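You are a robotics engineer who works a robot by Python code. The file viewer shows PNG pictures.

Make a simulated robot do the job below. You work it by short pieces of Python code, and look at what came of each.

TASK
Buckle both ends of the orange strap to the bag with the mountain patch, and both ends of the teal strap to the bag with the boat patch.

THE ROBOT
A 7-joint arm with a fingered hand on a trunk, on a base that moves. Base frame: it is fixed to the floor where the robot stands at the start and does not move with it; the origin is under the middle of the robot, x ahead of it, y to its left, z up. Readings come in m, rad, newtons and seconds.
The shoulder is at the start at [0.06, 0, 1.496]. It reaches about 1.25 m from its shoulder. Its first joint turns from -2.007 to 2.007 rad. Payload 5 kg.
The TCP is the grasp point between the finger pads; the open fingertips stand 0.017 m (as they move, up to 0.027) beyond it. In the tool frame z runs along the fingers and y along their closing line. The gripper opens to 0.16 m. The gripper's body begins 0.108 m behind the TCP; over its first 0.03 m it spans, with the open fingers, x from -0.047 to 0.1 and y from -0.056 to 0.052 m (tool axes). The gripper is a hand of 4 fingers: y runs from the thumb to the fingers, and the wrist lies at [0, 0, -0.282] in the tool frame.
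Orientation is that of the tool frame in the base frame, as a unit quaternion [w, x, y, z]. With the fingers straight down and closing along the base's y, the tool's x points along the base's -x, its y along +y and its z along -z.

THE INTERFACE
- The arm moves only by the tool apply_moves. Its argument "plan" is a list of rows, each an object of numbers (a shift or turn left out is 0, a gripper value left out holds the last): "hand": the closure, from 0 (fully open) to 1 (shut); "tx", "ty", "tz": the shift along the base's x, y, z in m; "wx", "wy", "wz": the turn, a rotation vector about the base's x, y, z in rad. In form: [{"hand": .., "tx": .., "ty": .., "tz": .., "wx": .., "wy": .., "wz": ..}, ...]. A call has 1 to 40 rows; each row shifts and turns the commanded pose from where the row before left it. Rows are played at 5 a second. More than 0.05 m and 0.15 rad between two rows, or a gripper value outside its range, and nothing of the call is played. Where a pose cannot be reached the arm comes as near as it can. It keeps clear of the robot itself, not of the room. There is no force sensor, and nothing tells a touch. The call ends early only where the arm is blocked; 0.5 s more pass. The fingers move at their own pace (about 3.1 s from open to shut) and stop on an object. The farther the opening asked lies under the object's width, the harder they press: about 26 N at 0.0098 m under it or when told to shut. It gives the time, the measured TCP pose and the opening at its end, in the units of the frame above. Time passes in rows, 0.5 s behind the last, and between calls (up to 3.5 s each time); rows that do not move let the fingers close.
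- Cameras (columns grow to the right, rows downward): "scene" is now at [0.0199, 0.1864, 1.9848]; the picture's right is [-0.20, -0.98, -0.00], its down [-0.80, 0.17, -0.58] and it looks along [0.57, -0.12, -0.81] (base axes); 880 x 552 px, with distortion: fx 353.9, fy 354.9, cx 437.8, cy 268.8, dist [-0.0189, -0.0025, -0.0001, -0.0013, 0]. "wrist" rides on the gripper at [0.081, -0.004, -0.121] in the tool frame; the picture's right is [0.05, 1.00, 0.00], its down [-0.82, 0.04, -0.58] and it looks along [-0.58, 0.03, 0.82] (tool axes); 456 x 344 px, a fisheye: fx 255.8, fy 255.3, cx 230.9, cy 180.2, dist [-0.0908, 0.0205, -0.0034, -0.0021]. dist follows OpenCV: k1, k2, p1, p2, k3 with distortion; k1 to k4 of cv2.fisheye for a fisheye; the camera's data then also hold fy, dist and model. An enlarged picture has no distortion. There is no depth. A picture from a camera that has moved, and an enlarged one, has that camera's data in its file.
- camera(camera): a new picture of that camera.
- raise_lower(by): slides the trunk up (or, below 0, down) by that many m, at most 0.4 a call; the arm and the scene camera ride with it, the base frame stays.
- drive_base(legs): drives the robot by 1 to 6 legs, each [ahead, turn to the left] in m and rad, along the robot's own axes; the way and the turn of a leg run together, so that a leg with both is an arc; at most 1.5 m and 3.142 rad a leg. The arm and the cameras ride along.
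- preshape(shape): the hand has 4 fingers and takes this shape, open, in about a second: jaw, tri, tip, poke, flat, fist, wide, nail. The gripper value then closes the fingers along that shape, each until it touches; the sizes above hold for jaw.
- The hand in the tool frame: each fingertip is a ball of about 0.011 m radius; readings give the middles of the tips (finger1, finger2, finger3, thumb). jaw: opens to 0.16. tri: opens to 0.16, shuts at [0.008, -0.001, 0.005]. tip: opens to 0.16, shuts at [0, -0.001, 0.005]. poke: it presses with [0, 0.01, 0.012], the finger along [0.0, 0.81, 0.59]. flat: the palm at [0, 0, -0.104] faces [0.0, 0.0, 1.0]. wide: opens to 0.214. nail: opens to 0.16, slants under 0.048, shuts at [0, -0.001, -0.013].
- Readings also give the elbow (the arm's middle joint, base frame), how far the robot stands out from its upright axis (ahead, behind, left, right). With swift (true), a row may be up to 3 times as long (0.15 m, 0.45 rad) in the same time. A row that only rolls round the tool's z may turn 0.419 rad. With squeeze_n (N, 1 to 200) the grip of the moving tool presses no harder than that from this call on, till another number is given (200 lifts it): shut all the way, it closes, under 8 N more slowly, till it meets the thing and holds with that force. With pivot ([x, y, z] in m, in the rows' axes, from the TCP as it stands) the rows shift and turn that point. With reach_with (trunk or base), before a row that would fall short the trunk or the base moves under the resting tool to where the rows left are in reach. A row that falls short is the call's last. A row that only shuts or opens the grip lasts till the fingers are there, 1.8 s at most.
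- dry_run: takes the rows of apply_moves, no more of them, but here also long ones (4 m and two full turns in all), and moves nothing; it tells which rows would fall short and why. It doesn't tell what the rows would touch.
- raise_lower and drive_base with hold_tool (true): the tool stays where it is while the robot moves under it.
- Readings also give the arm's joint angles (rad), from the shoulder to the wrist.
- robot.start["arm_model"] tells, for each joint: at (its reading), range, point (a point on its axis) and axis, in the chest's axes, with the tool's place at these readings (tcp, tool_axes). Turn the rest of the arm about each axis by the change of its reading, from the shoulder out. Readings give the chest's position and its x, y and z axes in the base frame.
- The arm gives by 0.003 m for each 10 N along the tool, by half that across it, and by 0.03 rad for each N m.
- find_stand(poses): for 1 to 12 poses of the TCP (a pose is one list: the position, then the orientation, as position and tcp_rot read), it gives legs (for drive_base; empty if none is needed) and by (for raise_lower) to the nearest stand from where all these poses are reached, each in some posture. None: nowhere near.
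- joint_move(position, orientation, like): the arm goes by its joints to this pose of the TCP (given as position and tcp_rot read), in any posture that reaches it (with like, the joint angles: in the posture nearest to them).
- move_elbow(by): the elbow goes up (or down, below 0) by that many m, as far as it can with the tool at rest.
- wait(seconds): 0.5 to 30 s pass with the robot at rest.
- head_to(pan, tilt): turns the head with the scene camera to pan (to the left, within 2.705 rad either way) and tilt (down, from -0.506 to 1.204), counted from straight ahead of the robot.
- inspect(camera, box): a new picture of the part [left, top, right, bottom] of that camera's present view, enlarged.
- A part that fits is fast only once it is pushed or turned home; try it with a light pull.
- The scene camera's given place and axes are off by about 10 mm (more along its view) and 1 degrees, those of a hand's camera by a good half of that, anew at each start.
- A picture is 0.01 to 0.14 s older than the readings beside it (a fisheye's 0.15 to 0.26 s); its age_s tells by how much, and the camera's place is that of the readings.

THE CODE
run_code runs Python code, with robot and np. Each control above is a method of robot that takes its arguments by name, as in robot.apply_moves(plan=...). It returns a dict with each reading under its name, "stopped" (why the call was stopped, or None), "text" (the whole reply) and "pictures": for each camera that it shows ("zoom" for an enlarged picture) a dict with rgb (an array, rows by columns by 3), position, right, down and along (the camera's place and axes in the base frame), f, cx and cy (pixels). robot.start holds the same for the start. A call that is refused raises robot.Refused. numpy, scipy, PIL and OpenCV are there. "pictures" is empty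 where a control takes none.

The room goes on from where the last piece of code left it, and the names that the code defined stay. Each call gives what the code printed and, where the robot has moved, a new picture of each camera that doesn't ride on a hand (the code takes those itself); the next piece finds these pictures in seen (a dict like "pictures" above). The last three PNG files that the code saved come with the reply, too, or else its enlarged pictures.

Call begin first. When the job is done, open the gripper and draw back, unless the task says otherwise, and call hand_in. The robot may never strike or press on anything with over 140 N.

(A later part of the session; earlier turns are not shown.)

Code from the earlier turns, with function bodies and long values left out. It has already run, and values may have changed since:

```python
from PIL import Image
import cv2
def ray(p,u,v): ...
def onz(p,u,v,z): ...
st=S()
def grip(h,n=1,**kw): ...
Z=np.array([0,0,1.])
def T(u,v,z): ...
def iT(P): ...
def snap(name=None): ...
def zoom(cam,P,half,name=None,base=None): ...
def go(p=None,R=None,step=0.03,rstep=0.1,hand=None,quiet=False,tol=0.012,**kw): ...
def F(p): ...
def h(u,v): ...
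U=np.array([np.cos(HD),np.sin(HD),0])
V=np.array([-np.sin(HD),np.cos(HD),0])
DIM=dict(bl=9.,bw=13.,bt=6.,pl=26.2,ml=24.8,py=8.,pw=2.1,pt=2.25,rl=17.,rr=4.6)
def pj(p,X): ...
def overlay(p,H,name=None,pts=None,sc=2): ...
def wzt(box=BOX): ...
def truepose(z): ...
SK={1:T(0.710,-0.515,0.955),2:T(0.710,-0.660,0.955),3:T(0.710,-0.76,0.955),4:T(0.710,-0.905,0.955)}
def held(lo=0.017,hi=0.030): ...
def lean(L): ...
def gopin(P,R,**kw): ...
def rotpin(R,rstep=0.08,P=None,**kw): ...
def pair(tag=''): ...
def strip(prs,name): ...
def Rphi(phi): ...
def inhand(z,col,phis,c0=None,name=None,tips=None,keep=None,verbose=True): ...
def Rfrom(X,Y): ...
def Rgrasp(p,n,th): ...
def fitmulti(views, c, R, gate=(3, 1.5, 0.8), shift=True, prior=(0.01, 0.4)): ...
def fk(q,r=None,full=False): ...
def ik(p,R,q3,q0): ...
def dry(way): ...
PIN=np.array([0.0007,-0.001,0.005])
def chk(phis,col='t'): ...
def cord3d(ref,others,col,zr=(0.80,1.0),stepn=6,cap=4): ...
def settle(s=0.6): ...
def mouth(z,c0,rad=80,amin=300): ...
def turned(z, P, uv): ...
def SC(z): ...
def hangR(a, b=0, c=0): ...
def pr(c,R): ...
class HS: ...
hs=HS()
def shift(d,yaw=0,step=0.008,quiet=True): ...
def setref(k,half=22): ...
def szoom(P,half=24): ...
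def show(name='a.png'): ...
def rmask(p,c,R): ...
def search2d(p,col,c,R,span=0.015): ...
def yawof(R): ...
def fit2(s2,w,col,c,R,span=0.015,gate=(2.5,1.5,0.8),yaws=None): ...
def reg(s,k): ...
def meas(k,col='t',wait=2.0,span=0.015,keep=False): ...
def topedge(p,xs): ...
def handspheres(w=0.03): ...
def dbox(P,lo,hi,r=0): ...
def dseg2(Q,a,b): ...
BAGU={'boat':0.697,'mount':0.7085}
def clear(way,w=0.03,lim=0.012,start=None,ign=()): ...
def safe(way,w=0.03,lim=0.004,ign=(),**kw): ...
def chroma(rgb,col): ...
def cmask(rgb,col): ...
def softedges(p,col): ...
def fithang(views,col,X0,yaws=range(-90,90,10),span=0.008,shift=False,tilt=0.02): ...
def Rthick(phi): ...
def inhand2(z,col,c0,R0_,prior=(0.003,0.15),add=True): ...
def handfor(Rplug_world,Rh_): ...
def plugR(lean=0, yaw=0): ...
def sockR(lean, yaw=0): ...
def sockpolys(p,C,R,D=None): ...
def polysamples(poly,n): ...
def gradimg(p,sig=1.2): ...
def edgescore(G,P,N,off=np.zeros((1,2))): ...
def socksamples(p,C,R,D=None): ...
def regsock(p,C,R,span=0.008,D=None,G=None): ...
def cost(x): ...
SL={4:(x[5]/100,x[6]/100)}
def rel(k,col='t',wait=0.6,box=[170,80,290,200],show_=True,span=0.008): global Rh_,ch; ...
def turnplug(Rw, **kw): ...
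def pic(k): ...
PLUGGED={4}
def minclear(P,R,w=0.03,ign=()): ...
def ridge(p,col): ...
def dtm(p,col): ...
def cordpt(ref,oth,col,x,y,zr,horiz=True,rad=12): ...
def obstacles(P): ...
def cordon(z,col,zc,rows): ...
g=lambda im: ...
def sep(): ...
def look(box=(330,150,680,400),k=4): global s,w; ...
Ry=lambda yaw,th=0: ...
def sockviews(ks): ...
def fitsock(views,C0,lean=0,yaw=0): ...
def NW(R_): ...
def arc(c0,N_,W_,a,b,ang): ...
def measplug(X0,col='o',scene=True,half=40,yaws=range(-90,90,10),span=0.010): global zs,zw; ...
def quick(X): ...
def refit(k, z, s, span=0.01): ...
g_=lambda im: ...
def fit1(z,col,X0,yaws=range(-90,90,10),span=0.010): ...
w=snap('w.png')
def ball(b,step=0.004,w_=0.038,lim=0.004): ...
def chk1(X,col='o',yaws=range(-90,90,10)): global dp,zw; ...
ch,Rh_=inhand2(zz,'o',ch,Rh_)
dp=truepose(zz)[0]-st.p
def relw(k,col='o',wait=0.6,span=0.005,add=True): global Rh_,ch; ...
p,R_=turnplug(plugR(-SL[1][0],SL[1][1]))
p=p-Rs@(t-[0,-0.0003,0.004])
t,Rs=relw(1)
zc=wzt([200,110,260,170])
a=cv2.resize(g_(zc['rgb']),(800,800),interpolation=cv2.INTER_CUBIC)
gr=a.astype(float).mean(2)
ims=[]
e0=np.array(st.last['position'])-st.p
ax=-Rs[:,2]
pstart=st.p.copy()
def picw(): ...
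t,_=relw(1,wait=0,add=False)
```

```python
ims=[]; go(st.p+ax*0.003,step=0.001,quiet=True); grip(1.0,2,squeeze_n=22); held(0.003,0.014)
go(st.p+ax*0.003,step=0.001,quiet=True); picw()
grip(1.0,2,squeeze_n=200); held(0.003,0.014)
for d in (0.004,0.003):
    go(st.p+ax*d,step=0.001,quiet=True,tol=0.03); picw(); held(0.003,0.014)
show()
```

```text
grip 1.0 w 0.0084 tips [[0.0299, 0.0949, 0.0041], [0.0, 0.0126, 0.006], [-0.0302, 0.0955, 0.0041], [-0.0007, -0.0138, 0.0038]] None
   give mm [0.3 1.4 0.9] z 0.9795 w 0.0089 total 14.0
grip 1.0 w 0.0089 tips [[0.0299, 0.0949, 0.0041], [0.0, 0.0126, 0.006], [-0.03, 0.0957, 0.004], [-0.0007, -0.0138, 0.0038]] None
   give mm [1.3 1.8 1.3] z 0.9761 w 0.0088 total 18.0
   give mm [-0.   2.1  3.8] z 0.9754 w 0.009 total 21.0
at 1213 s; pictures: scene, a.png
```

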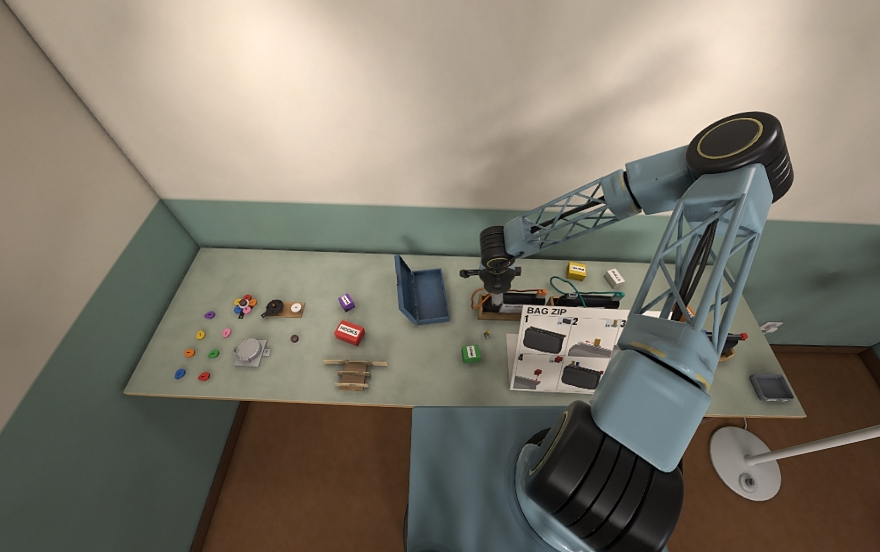

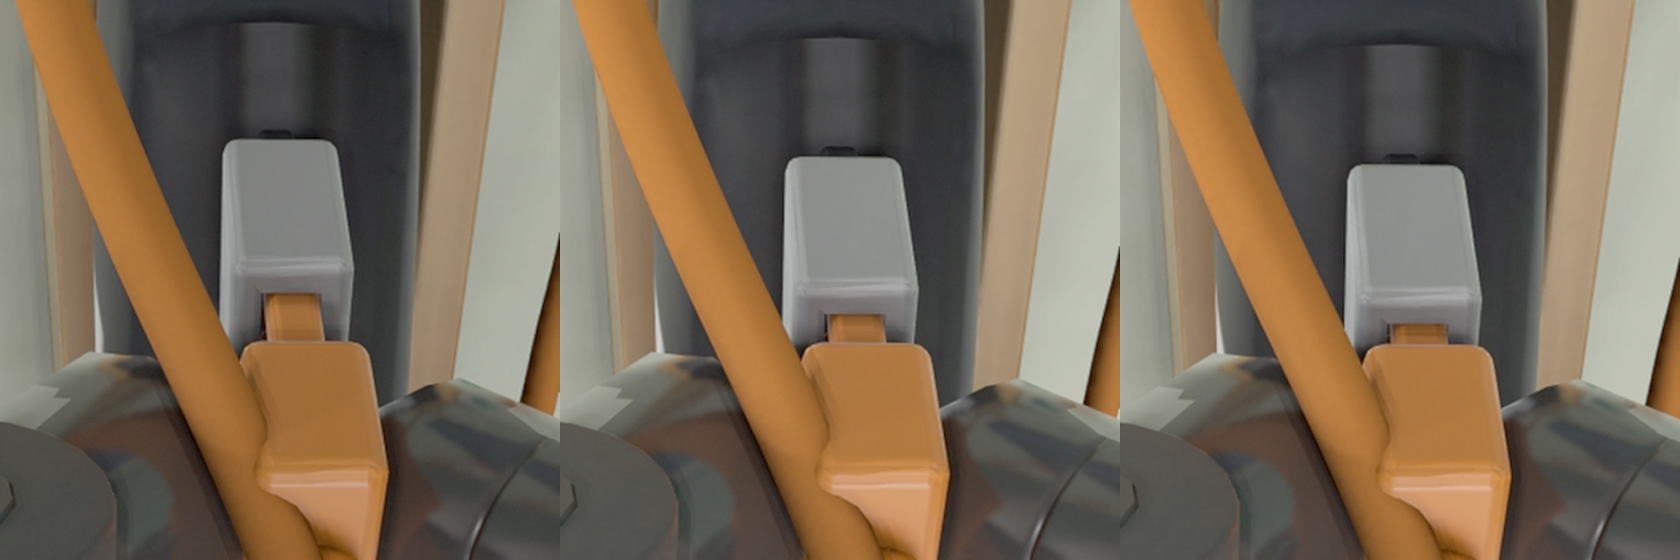

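```python
ims=[]
for d in (0.003,0.003,0.003):
    go(st.p+ax*d,step=0.001,quiet=True,tol=0.03); picw(); held(0.003,0.014)
show()
```

```text
give mm [1.1 1.9 5.2] z 0.974 w 0.0092 total 24.0
   give mm [0.3 1.5 4.2] z 0.9699 w 0.0093 total 27.0
   give mm [0.8 2.5 5.7] z 0.9685 w 0.0098 total 30.0
at 1217 s; pictures: scene, a.png
```

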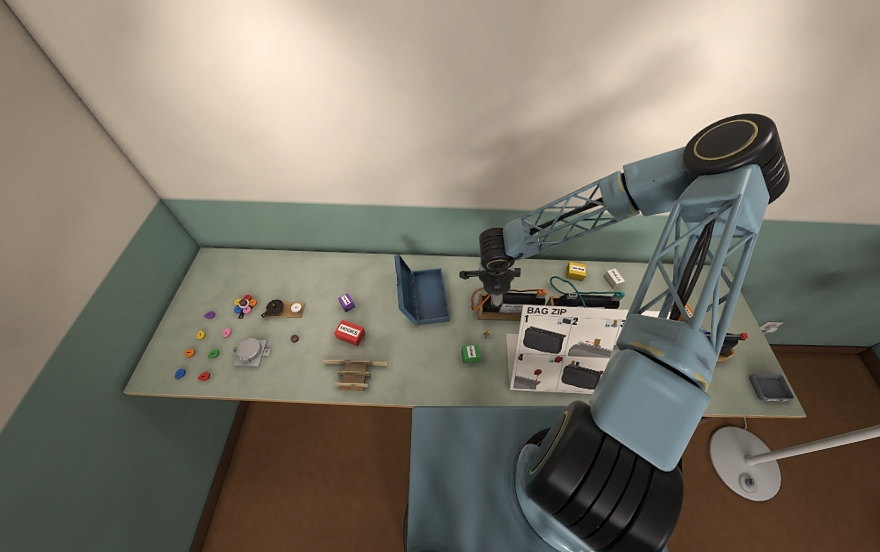

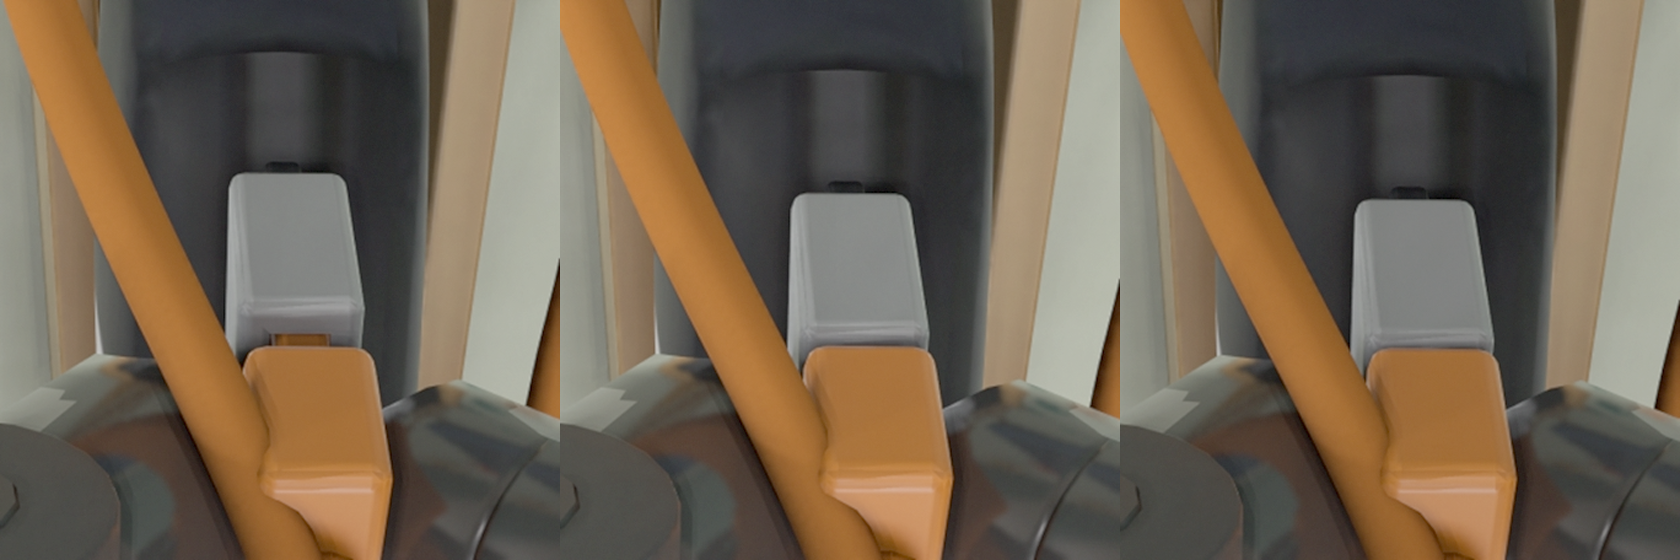

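```python
ims=[]
go(st.p+ax*0.003,step=0.001,quiet=True,tol=0.03); picw()
go(st.p-ax*0.009,step=0.002,quiet=True,tol=0.03); picw()
go(st.p-ax*0.007,step=0.001,quiet=True,tol=0.03); picw()
go(st.p+ax*0.0055,step=0.001,quiet=True,tol=0.03); picw(); ims=[cv2.resize(i,(440,440)) for i in ims]; show()
```

```text
give mm [0.1 2.6 9. ] z 0.9687 w 0.0112 total 33.0
   give mm [-0.3  1.4  0.2] z 0.9688 w 0.0106 total 24.0
   give mm [ 0.7  1.2 -0.6] z 0.9751 w 0.0099 total 17.0
   give mm [0.8 2.9 1.6] z 0.9718 w 0.0103 total 22.5
at 1224 s; pictures: scene, a.png
```

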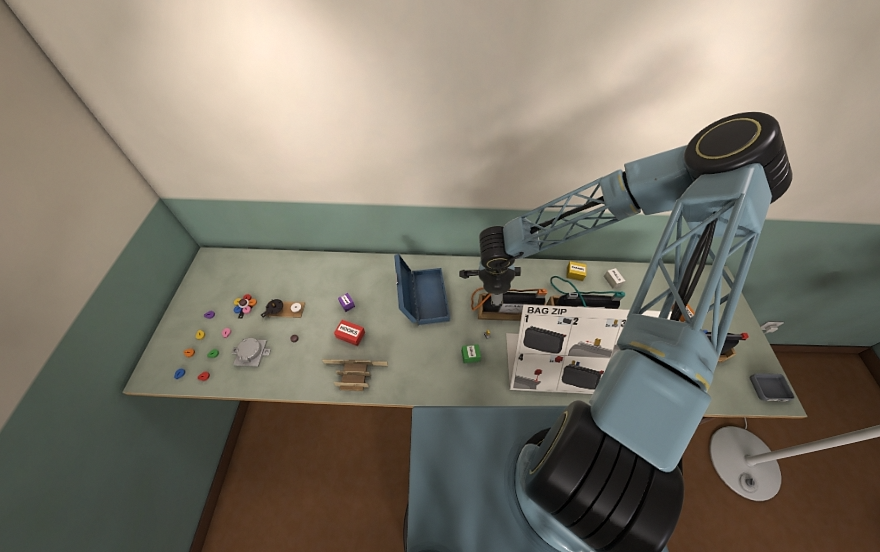

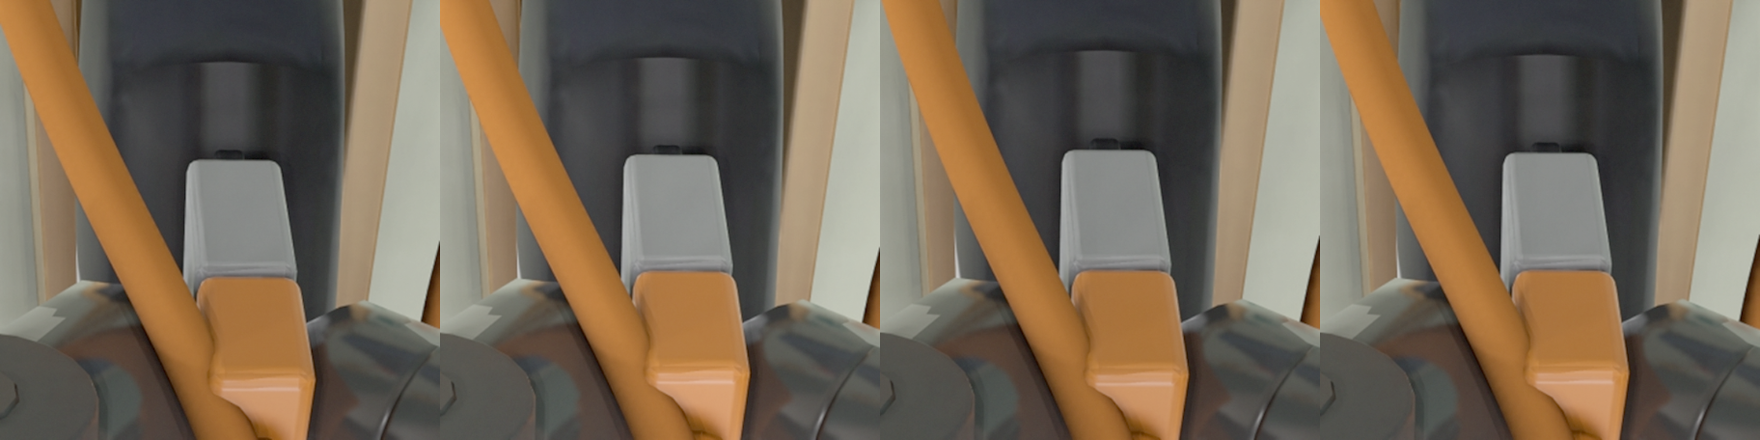

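```python
go(st.p+ax*0.001,step=0.001,quiet=True,tol=0.03); grip(0.82,4,squeeze_n=10); go(st.p-ax*0.06,step=0.008,quiet=True); PLUGGED.add(1)
grip(0.6,3)
way=[(T(0.74,-0.53,1.08),Ry(60,5),0.015),(T(0.76,-0.60,1.08),Ry(0,10),0.015),(T(0.72,-0.78,1.06),Ry(0,5),0.02)]
r=dry([(P-R@PIN,R) for P,R,_ in way]); assert 'every row' in r['text']
safe(way,w=0.065,lim=0.008); settle(1.0); look(box=(450,240,650,345),k=7)
ims=[szoom(SK[k]+0.008*Z,16)['rgb'] for k in (1,2)]; show()
```

```text
grip 0.82 w 0.0297 tips [[0.0302, 0.1241, -0.015], [-0.0002, 0.0255, 0.0067], [-0.0301, 0.1237, -0.0146], [0.0014, -0.0272, 0.004]] None
grip 0.6 w 0.063 tips [[0.0302, 0.1241, -0.015], [-0.0001, 0.0427, 0.0058], [-0.0301, 0.1237, -0.0146], [-0.0007, -0.0442, 0.0048]] None
4 every row is in reach
fingertips at the last pose, as now bent (base frame): [[0.935, -0.72, 1.075], [0.886, -0.647, 1.056], [0.877, -0.733, 1.08], [0.868, -0.563, 1.058]]
  clearance mm: {}
sep 0.0876 tcp [ 0.7197 -0.781   1.065 ]
at 1237 s; pictures: scene, s.png, w.png, a.png
```

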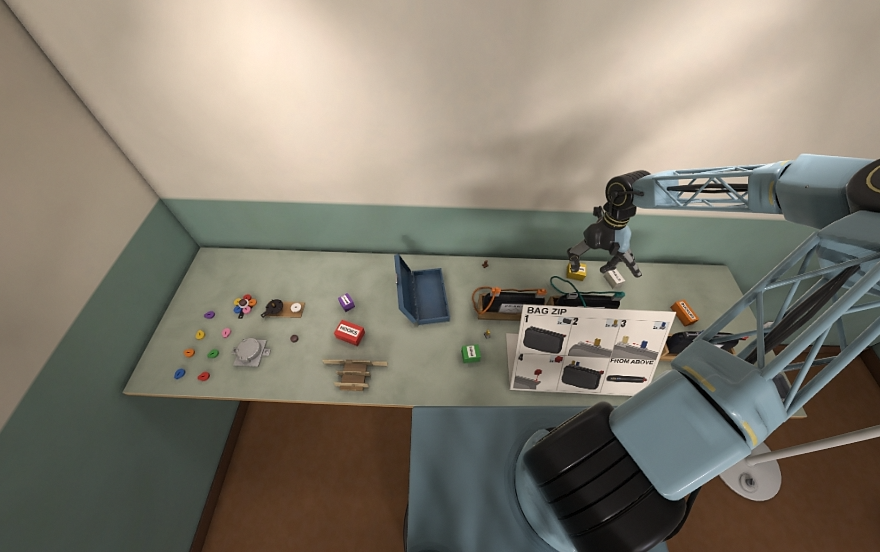

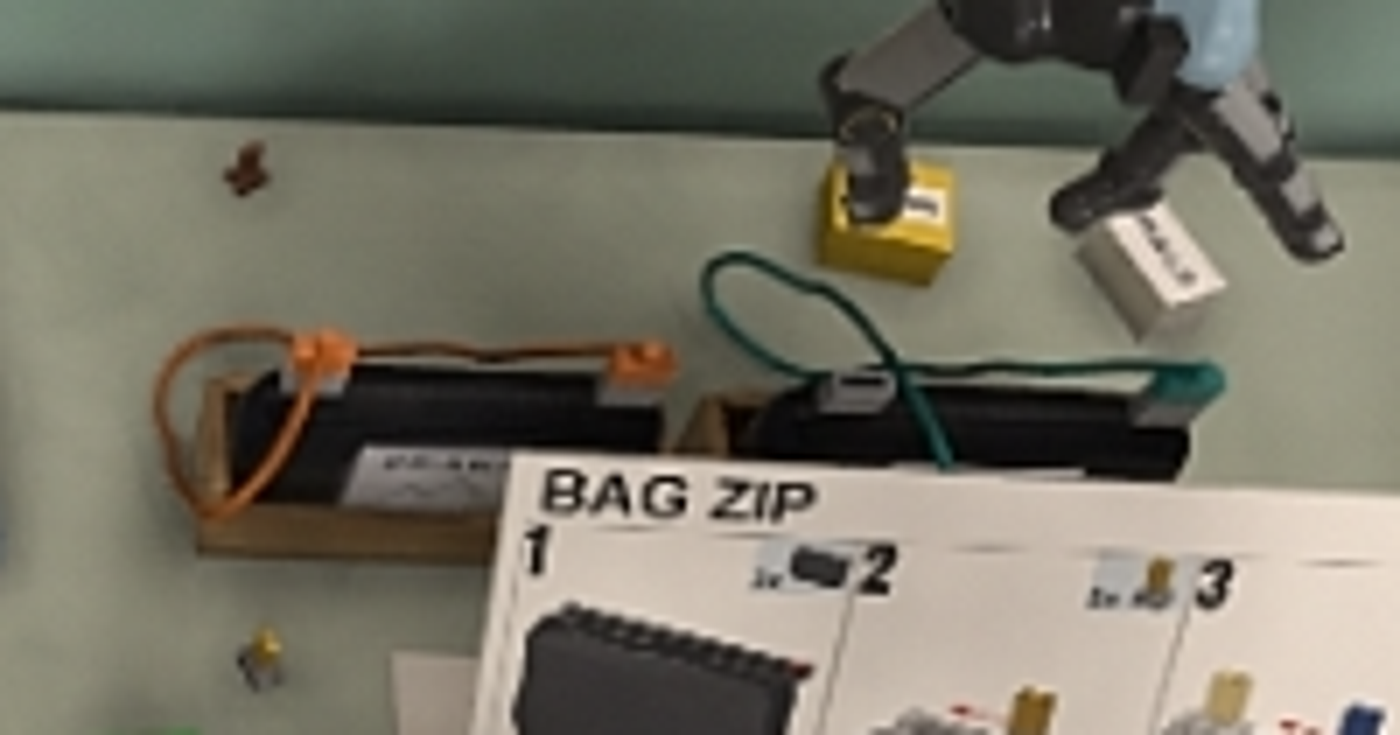

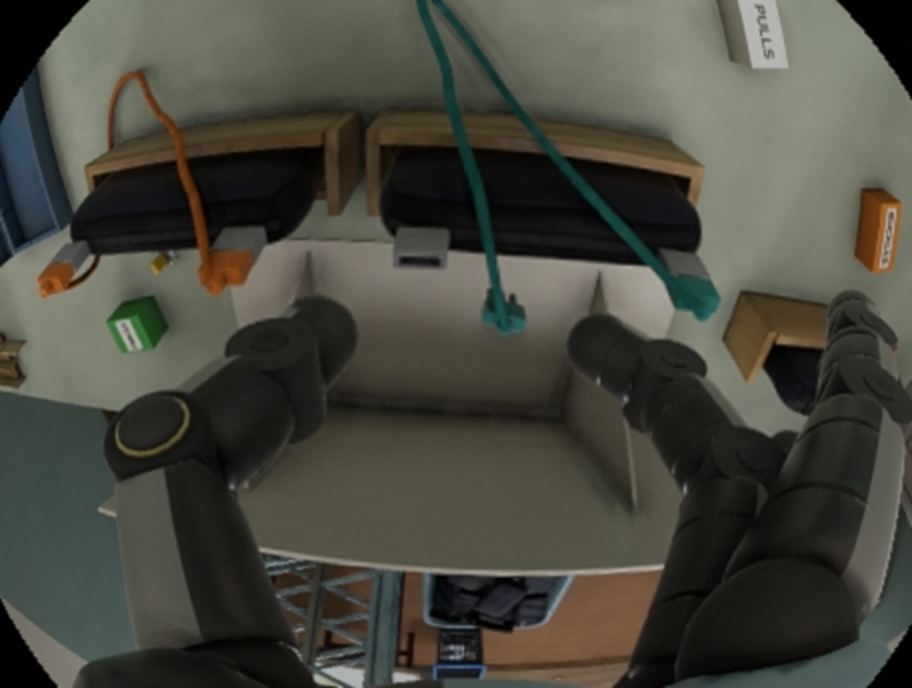

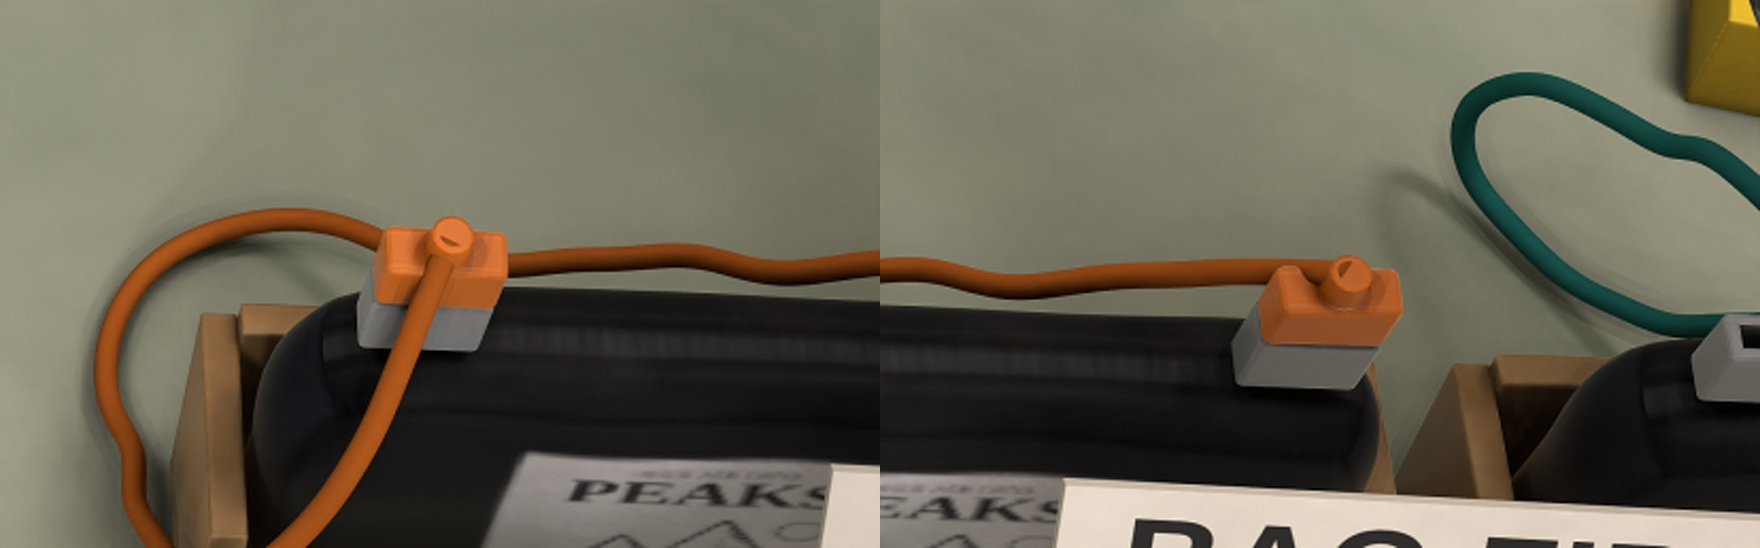

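```python
ims=[]; X0=T(0.628,-0.81,0.90); zw=zoom('wrist',X0,34); cT,RT,o=fit1(zw,'t',X0,span=0.02); ims.append(o); show()
print(BAGU)
for v_ in np.arange(-0.75,-0.875,-0.01):
    best=[]
    for yaw in list(range(-40,21,5))+list(range(140,215,5)):
        for th in ((0,5,10,15,20) if yaw<90 else (-30,-22,-15)):
            P=cT.copy()+V*(v_-cT@V)+0.0025*Z; m=minclear(P,Ry(yaw,th),w=0.03); best.append((round(m[0]*1000),yaw,th,m[1],m[2]))
    print(round(v_,3),max(b for b in best if b[1]<90),max(b for b in best if b[1]>90))
```

```text
sc 252 centre [ 0.6338 -0.812   0.9096] yaw -14.6 dir -0.012 0.012 sh []
{'boat': 0.697, 'mount': 0.703}
-0.75 (18, -15, 15, 'P2', 'thumbK') (0, 195, -22, 'card', 'cam')
-0.76 (20, -20, 15, 'boat', 'thumb') (-1, 190, -22, 'card', 'cam')
-0.77 (12, -20, 10, 'strutR', 'idle3') (2, 190, -30, 'mount', 'idle3')
-0.78 (8, -25, 10, 'strutR', 'idle3') (4, 190, -30, 'mount', 'idle3')
-0.79 (4, -5, 15, 'boat', 'idle1') (6, 190, -30, 'boat', 'thumb')
-0.8 (2, -5, 15, 'strutR', 'idle3') (6, 190, -30, 'boat', 'thumb')
-0.81 (-1, 0, 5, 'boat', 'idle1') (3, 195, -30, 'boat', 'thumb')
-0.82 (-1, 0, 5, 'boat', 'idle1') (2, 205, -22, 'boat', 'thumb')
-0.83 (6, -5, 5, 'strutR', 'idle3') (-1, 190, -22, 'card', 'cam')
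-0.84 (9, -10, 10, 'P4', 'idle1') (-1, 190, -22, 'card', 'cam')
-0.85 (13, -15, 10, 'strutR', 'idle3') (-1, 190, -22, 'card', 'cam')
-0.86 (15, -15, 10, 'card', 'palm') (-1, 190, -22, 'card', 'cam')
-0.87 (15, -15, 10, 'card', 'palm') (-1, 190, -22, 'card', 'cam')
at 1237 s; pictures: a.png
```

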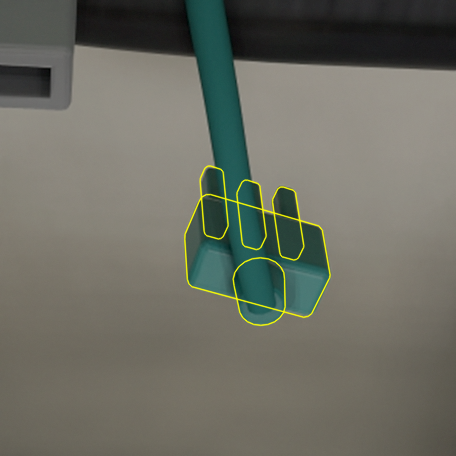

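```python
dirv=lambda a: np.cos(np.radians(a))*U+np.sin(np.radians(a))*V
cN=cT+0.002*Z; ptsT=[cN-dirv(32)*0.029,cN-dirv(32)*0.018,cN-dirv(70)*0.0175]
out=[]
for w_ in (0.08,0.09,0.10,0.11):
  for yaw in (-26,-22,-19,-16,-13,-10):
    for th in (6,10,14):
        R_=Ry(yaw,th); ft=np.array([0,0.011+w_/2,0.0055]); ms=[minclear(b-R_@ft+R_@PIN,R_,w=w_) for b in ptsT]; m=min(ms); out.append((round(m[0]*1000,1),w_,yaw,th,[(round(x[0]*1000),x[1],x[2]) for x in ms]))
for o in sorted(out,reverse=True)[:8]: print(o)
```

```text
(np.float64(9.3), 0.1, -26, 14, [(14, 'strutR', 'idle1'), (10, 'P2', 'thumbK'), (9, 'boat', 'thumbtip')])
(np.float64(9.1), 0.1, -19, 10, [(9, 'card', 'palm'), (9, 'P2', 'thumbK'), (9, 'P2', 'thumbK')])
(np.float64(8.8), 0.1, -16, 14, [(9, 'strutR', 'idle3'), (11, 'P2', 'thumbK'), (9, 'strutR', 'idle3')])
(np.float64(8.3), 0.1, -26, 10, [(12, 'card', 'palm'), (8, 'P2', 'thumbK'), (9, 'boat', 'thumbtip')])
(np.float64(8.3), 0.09, -22, 10, [(9, 'card', 'palm'), (14, 'P2', 'thumbK'), (8, 'strutR', 'idle3')])
(np.float64(7.7), 0.1, -19, 14, [(11, 'strutR', 'idle3'), (8, 'P2', 'thumbK'), (9, 'P2', 'thumbK')])
(np.float64(7.7), 0.09, -22, 14, [(9, 'strutR', 'idle3'), (14, 'P2', 'thumbK'), (8, 'strutR', 'idle3')])
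(np.float64(7.6), 0.1, -16, 10, [(8, 'card', 'palm'), (13, 'P2', 'thumbK'), (9, 'strutR', 'idle3')])
at 1237 s; pictures: none, as the robot has not moved
```

```python
print(iT(onz(F(w),*h(599,271),0.803)),iT(onz(F(w),*h(634,510),1.003)),iT(onz(F(w),*h(309,250),0.803)))
Rh=Ry(-20,11.5); grip(0.37,5); FT=np.array(st.last['fingertips'][1])
p0=ptsT[0]-Rh@FT
way=[(T(0.69,-0.775,1.06),Rh,0.015),(p0+Rh@PIN+T(0.04,0,0.11),Rh,0.01),(p0+Rh@PIN+T(0.012,0,0.05),Rh,0.008)]
r=dry([(P-R@PIN,R) for P,R,_ in way]); assert 'every row' in r['text']
safe(way,w=0.10,lim=0.006); ims=[]; c1,R1=chk1(cT,'t',yaws=range(-40,20,10)); show(); w=snap('w.png')
```

```text
[ 0.6141 -0.9024  0.803 ] [ 0.5546 -0.9027  1.003 ] [ 0.6181 -0.655   0.803 ]
grip 0.37 w 0.0979 tips [[0.0299, 0.1254, -0.0152], [0.0004, 0.0607, 0.0057], [-0.0301, 0.1237, -0.0146], [-0.0002, -0.0626, 0.0038]] None
3 every row is in reach
fingertips at the last pose, as now bent (base frame): [[0.816, -0.74, 0.973], [0.791, -0.672, 0.958], [0.758, -0.732, 0.985], [0.807, -0.55, 0.96]]
  clearance mm: {'card': (8, 'idle3')}
sc 285 centre [ 0.6334 -0.8093  0.9079] yaw -14.5 dir -0.018 0.018 sh []
   in tool [12.3 39.5 55.8] dp [ 3.3 -1.3 -2.2]
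at 1245 s; pictures: scene, a.png, w.png
```

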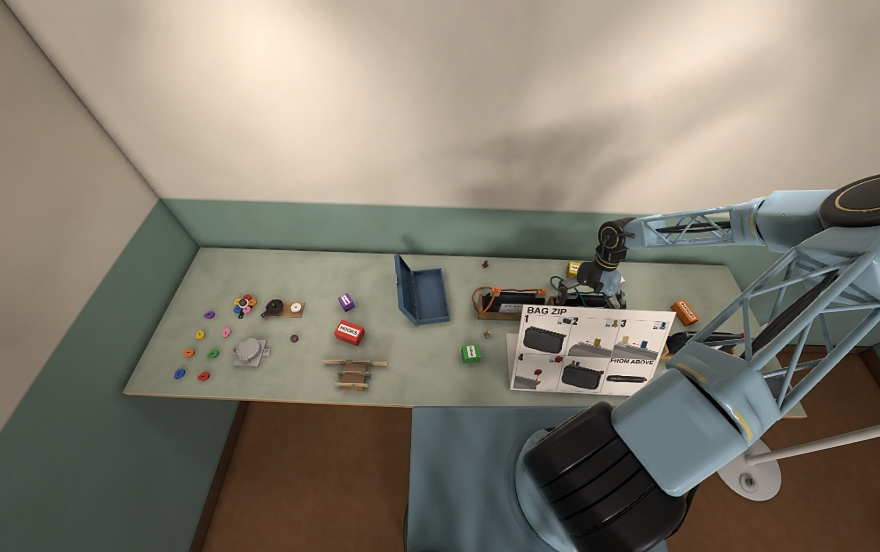

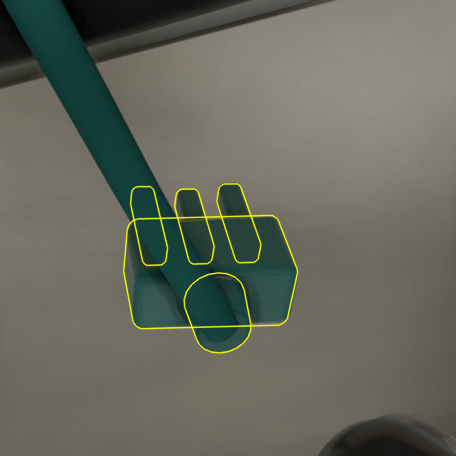

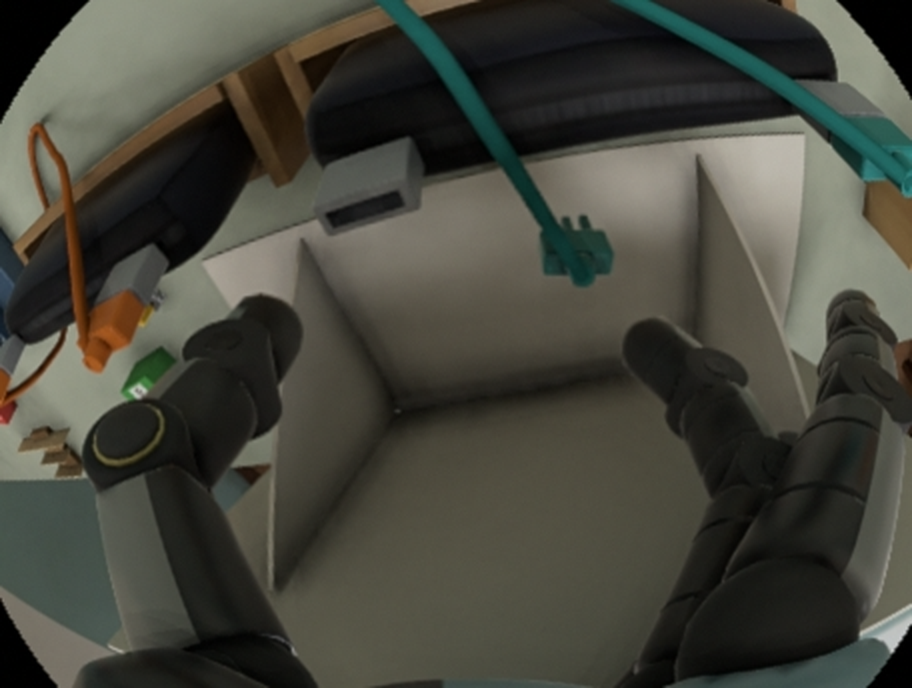

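```python
SK[2]=T(0.6945,-0.6586,0.956); BAGU['mount']=0.698
yh=Rh[:,1]*[1,1,0]; yh/=np.linalg.norm(yh); xh=np.cross(yh,-Z); cN=c1+0.002*Z; ims=[]
ball(cN-dirv(32)*0.029+0.02*Z+0.004*U,0.006,w_=0.098); ball(cN-dirv(32)*0.029,0.004,w_=0.098)
c2,R2=chk1(c1,'t',yaws=range(-40,60,10))
ball(c2+0.002*Z-dirv(32)*0.0185,0.001,w_=0.098); c3,R3=chk1(c2,'t',yaws=range(-40,100,10)); show()
```

```text
clearance mm: {'card': (11, 'palm'), 'P2': (9, 'thumbK')}
  clearance mm: {'card': (11, 'palm'), 'P2': (9, 'thumbK')}
sc 433 centre [ 0.6334 -0.8102  0.9066] yaw -16.3 dir -0.023 0.016 sh []
   in tool [18.9 37.2  4. ] dp [ 2.5 -2.6 -3.6]
  clearance mm: {'card': (11, 'palm'), 'mount': (8, 'thumb'), 'S2': (5, 'thumbK'), 'P2': (3, 'thumbK')}
Traceback (most recent call last):
  File "code231", line 5, in <module>
    ball(c2+0.002*Z-dirv(32)*0.0185,0.001,w_=0.098); c3,R3=chk1(c2,'t',yaws=range(-40,100,10)); show()
    ~~~~^^^^^^^^^^^^^^^^^^^^^^^^^^^^^^^^^^^^^^^^^^^
  File "code214", line 4, in ball
    if m<lim: raise RuntimeError('too close')
              ^^^^^^^^^^^^^^^^^^^^^^^^^^^^^^^
RuntimeError: too close
at 1249 s; pictures: scene, 2057_zoom.png
```

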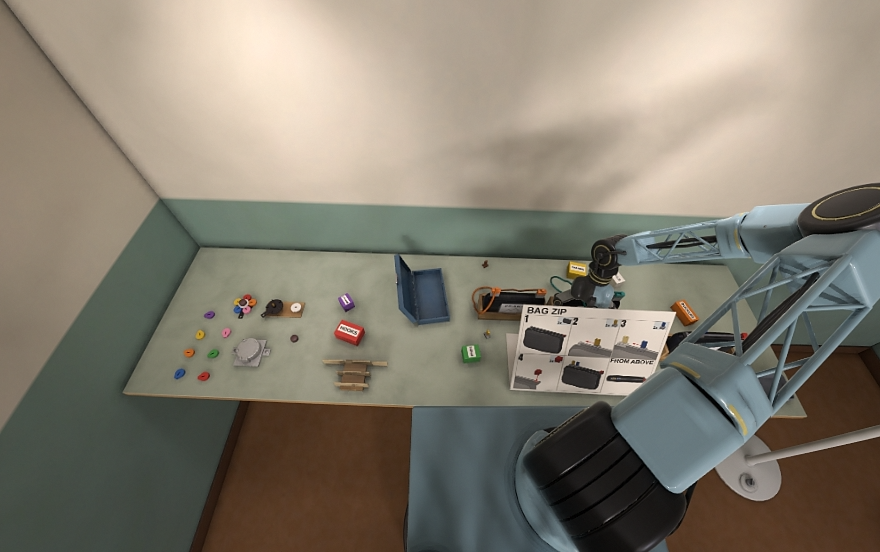

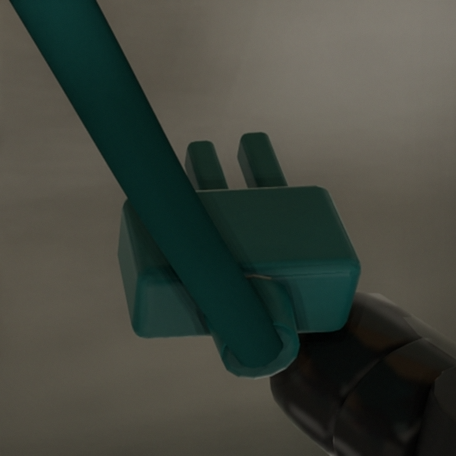

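```python
fty=lambda hv: 0.0607-0.0785*(hv-0.37)
hs.hv=0.37
def ball2(b,hv,n=4,lim=0.005):
    ft=np.array([0,fty(hv),0.0058]); P=b-Rh@ft+Rh@PIN; m=minclear(P,Rh,w=2*(fty(hv)-0.011)); print('  clear',round(m[0]*1000),m[1:],'hand centre',iT(P))
    if m[0]<lim: raise RuntimeError('too close')
    p1=P-Rh@PIN-dp; d=(p1-st.p)/n
    r=robot.apply_moves(plan=[dict(tx=float(d[0]),ty=float(d[1]),tz=float(d[2]),hand=float(hs.hv+(hv-hs.hv)*(i+1)/n)) for i in range(n)],squeeze_n=6)
    assert not r['stopped'],r['text']
    st.p=p1; st.last=r; hs.hv=hv
ims=[]
ball2(c2+0.002*Z-dirv(32)*0.0185,0.45,n=8); c3,R3=chk1(c2,'t',yaws=range(-40,100,10)); show()
```

```text
clear 11 ('P2', 'thumbK') hand centre [ 0.6374 -0.7682  0.9092]
sc 423 centre [ 0.636  -0.8123  0.9056] yaw 15.7 dir 0.070 0.050 sh []
   in tool [13.7 41.3  5.9] dp [ 3.8 -2.7 -3.7]
at 1252 s; pictures: scene, a.png
```

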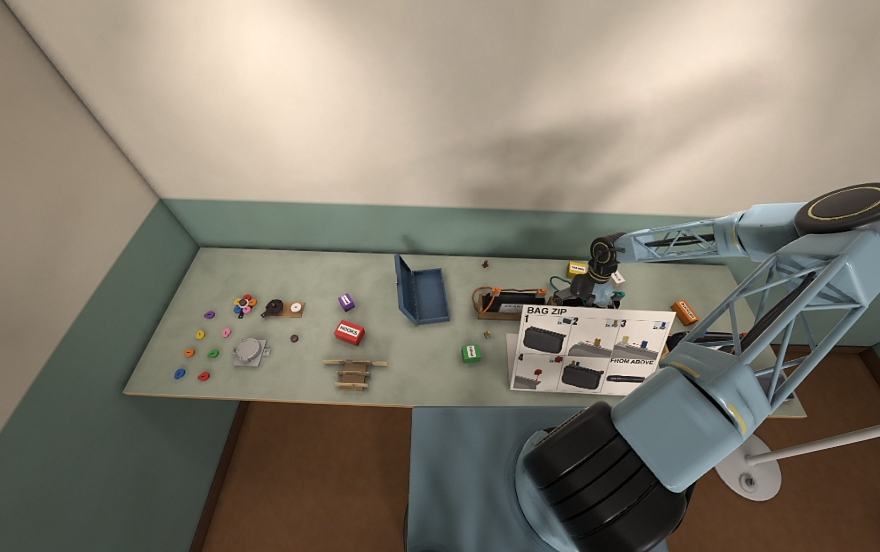

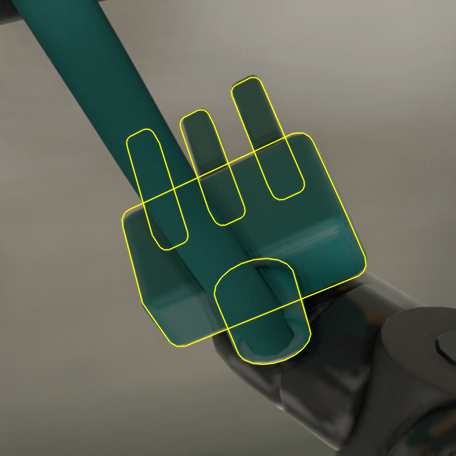

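```python
ims=[]; c_=c3
for k_ in range(3):
    hv=hs.hv+0.07; x_=(c_-st.p-dp)@xh
    b=st.p+dp+Rh@np.array([0,fty(hv),0.0058])+xh*np.clip((x_-0.002)*0.3,-0.004,0.004); b[2]=c_[2]+0.002
    ball2(b,hv,n=6); c_,R_=chk1(c_-yh*0.005,'t',yaws=range(0,120,10))
show()
```

```text
clear 12 ('strutR', 'idle3') hand centre [ 0.6416 -0.7693  0.9083]
sc 524 centre [ 0.6403 -0.8067  0.9075] yaw 33.2 dir 0.333 0.155 sh []
   in tool [12.9 35.   3.5] dp [ 3.3 -2.  -3.5]
  clear 12 ('strutR', 'idle3') hand centre [ 0.6439 -0.7697  0.9102]
sc 568 centre [ 0.6441 -0.8034  0.9108] yaw 32.2 dir 0.417 0.160 sh []
   in tool [12.7 29.5  1.9] dp [ 2.3 -2.8 -3.5]
  clear 9 ('boat', 'thumbtip') hand centre [ 0.6457 -0.7715  0.9135]
sc 540 centre [ 0.6483 -0.8015  0.9137] yaw 30.5 dir 0.428 0.149 sh []
   in tool [12.3 25.2  1.6] dp [ 2.5 -4.1 -4.3]
at 1259 s; pictures: scene, a.png
```

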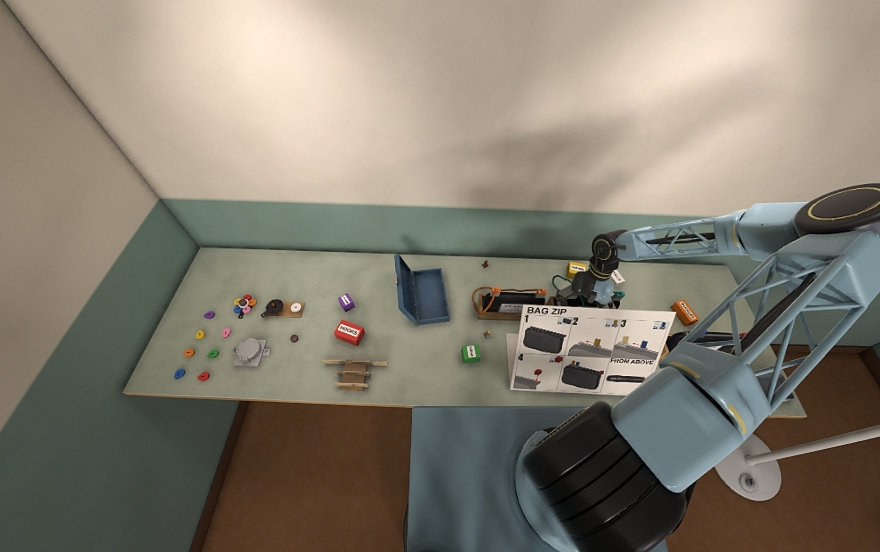

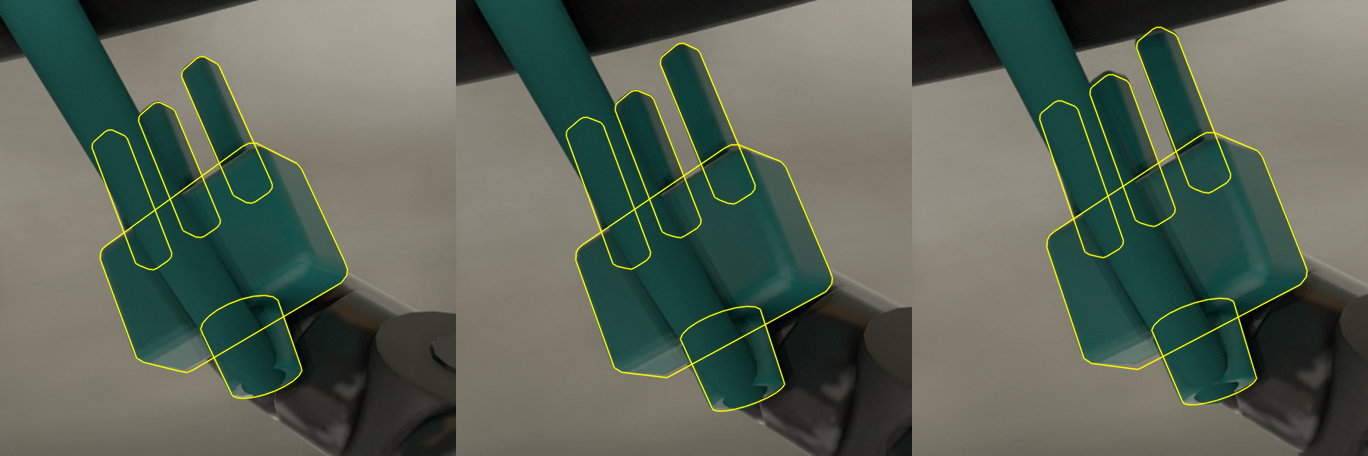

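```python
ims=[]; b=st.p+dp+Rh@np.array([0,fty(hs.hv),0.0058])
ball2(b-xh*0.007+yh*0.009-0.003*Z,0.56,n=8); c_,R_=chk1(T(0.640,-0.805,0.908),'t',yaws=range(0,120,10))
b=st.p+dp+Rh@np.array([0,fty(hs.hv),0.0058])
ball2(b-xh*0.002+yh*0.008,0.47,n=8); c_,R_=chk1(c_,'t',yaws=range(0,120,10)); show()
```

```text
clear 10 ('strutR', 'idle3') hand centre [ 0.6389 -0.7715  0.9097]
sc 332 centre [ 0.6402 -0.8047  0.9093] yaw 21.4 dir -0.010 0.017 sh []
   in tool [13.1 32.7  3.5] dp [ 3.6 -1.4 -3.7]
  clear 13 ('strutR', 'idle3') hand centre [ 0.6378 -0.769   0.9103]
sc 337 centre [ 0.6396 -0.806   0.9099] yaw 21.1 dir -0.010 0.015 sh []
   in tool [15.2 30.2  3.6] dp [ 2.4 -4.1 -2.4]
at 1265 s; pictures: scene, a.png
```

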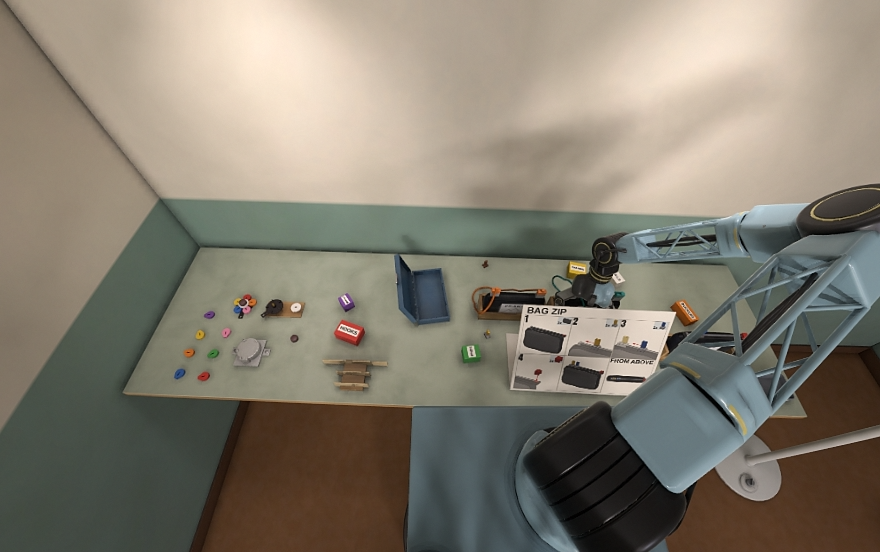

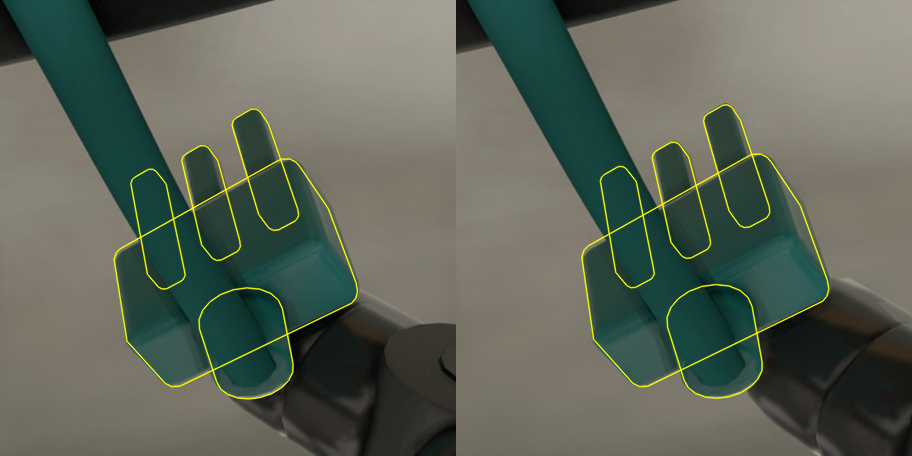

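```python
ims=[]; cN=c_+0.002*Z
Rh=Ry(-17,10.5); yh=Rh[:,1]*[1,1,0]; yh/=np.linalg.norm(yh); xh=np.cross(yh,-Z)
b=st.p+dp+st.R@np.array([0,fty(hs.hv),0.0058]); p=b-Rh@np.array([0,fty(hs.hv),0.0058])
print(minclear(p+Rh@PIN,Rh,w=0.084)); go(p-dp,Rh,step=0.002,rstep=0.02,quiet=True)
ball2(cN-dirv(60)*0.0245,0.46,n=8); c_,R_=chk1(c_,'t',yaws=range(0,120,10))
ball2(c_+0.002*Z-dirv(64)*0.0195,0.52,n=8); c_,R_=chk1(c_,'t',yaws=range(0,120,10)); show()
```

```text
(np.float64(0.007462093773580657), 'strutR', 'idle3')
  clear 3 ('strutR', 'idle3') hand centre [ 0.6441 -0.7752  0.9126]
Traceback (most recent call last):
  File "code235", line 5, in <module>
    ball2(cN-dirv(60)*0.0245,0.46,n=8); c_,R_=chk1(c_,'t',yaws=range(0,120,10))
    ~~~~~^^^^^^^^^^^^^^^^^^^^^^^^^^^^^
  File "code232", line 5, in ball2
    if m[0]<lim: raise RuntimeError('too close')
                 ^^^^^^^^^^^^^^^^^^^^^^^^^^^^^^^
RuntimeError: too close
at 1266 s; pictures: scene
```

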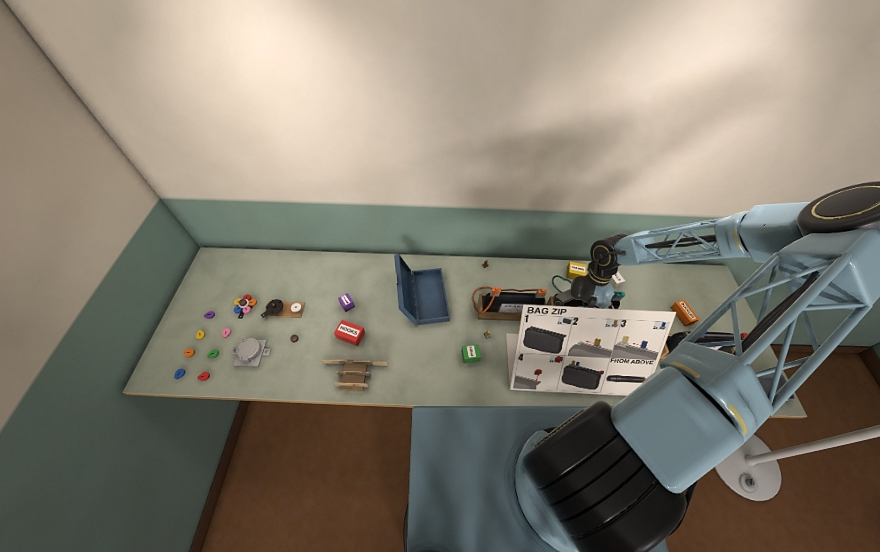

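```python
def bestpose(b,hvs,yaws=(-24,-22,-20,-18,-16,-14),ths=(7,9,11,13)):
    out=[]
    for hv in hvs:
        for yaw in yaws:
            for th in ths:
                R_=Ry(yaw,th); P=b-R_@np.array([0,fty(hv),0.0058])+R_@PIN; m=minclear(P,R_,w=2*(fty(hv)-0.011)); out.append((round(m[0]*1000,1),round(hv,3),yaw,th,m[1],m[2]))
    return sorted(out,reverse=True)
for b in (cN-dirv(60)*0.0245,cN-dirv(66)*0.0195,cN-dirv(70)*0.017+T(0,0.01,0),cN-dirv(70)*0.017+T(0,0.02,0),cN-dirv(70)*0.017+T(0,0.03,0)):
    print(iT(b),bestpose(b,np.arange(0.36,0.9,0.03))[:3])
```

```text
[ 0.6273 -0.8272  0.9119] [(np.float64(11.9), np.float64(0.39), -22, 13, 'strutR', 'idle3'), (np.float64(11.7), np.float64(0.39), -22, 11, 'P2', 'thumbK'), (np.float64(11.0), np.float64(0.39), -22, 9, 'P2', 'thumbK')]
[ 0.6316 -0.8238  0.9119] [(np.float64(11.8), np.float64(0.42), -22, 13, 'boat', 'idle1'), (np.float64(11.5), np.float64(0.42), -22, 11, 'P2', 'thumbK'), (np.float64(10.9), np.float64(0.39), -24, 13, 'mount', 'thumb')]
[ 0.6338 -0.812   0.9119] [(np.float64(11.6), np.float64(0.57), -18, 7, 'strutR', 'idle3'), (np.float64(11.5), np.float64(0.57), -18, 9, 'strutR', 'idle3'), (np.float64(11.4), np.float64(0.57), -18, 11, 'strutR', 'idle3')]
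[ 0.6338 -0.802   0.9119] [(np.float64(13.0), np.float64(0.66), -16, 7, 'P2', 'thumbK'), (np.float64(12.7), np.float64(0.66), -18, 11, 'P2', 'thumbK'), (np.float64(12.7), np.float64(0.66), -18, 9, 'P2', 'thumbK')]
[ 0.6338 -0.792   0.9119] [(np.float64(14.8), np.float64(0.78), -18, 7, 'boat', 'thumbtip'), (np.float64(14.3), np.float64(0.78), -18, 9, 'boat', 'thumb'), (np.float64(14.3), np.float64(0.75), -16, 7, 'P2', 'thumbK')]
at 1266 s; pictures: none, as the robot has not moved
```

```python
def setR(R_):
    global Rh,yh,xh
    P=st.p+st.R@PIN; Rh=R_; yh=Rh[:,1]*[1,1,0]; yh/=np.linalg.norm(yh); xh=np.cross(yh,-Z); gopin(P,Rh,step=0.002,rstep=0.02,quiet=True)
ims=[]; b=st.p+dp+st.R@np.array([0,fty(hs.hv),0.0058]); ball2(b+yh*0.003,0.40,n=4)
setR(Ry(-21,11))
ball2(cN-dirv(60)*0.0245,0.39,n=8); c_,R_=chk1(c_,'t',yaws=range(0,120,10))
ball2(c_+0.002*Z-dirv(66)*0.020,0.42,n=8); c_,R_=chk1(c_,'t',yaws=range(0,120,10)); show()
```

```text
clear 10 ('strutR', 'idle3') hand centre [ 0.6347 -0.7684  0.9115]
  clear 11 ('P2', 'thumbK') hand centre [ 0.6497 -0.7714  0.9126]
sc 327 centre [ 0.6388 -0.8054  0.9092] yaw 21.0 dir -0.008 0.014 sh []
   in tool [ 5.2 35.7  6.6] dp [ 0.9 -2.4 -3.4]
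  clear 10 ('P2', 'thumbK') hand centre [ 0.6522 -0.77    0.9118]
sc 263 centre [ 0.6381 -0.8058  0.9072] yaw 98.4 dir -0.003 -0.002 sh []
   in tool [ 0.5 35.7  7.9] dp [ 0.6 -4.2 -5.3]
at 1274 s; pictures: scene, a.png
```

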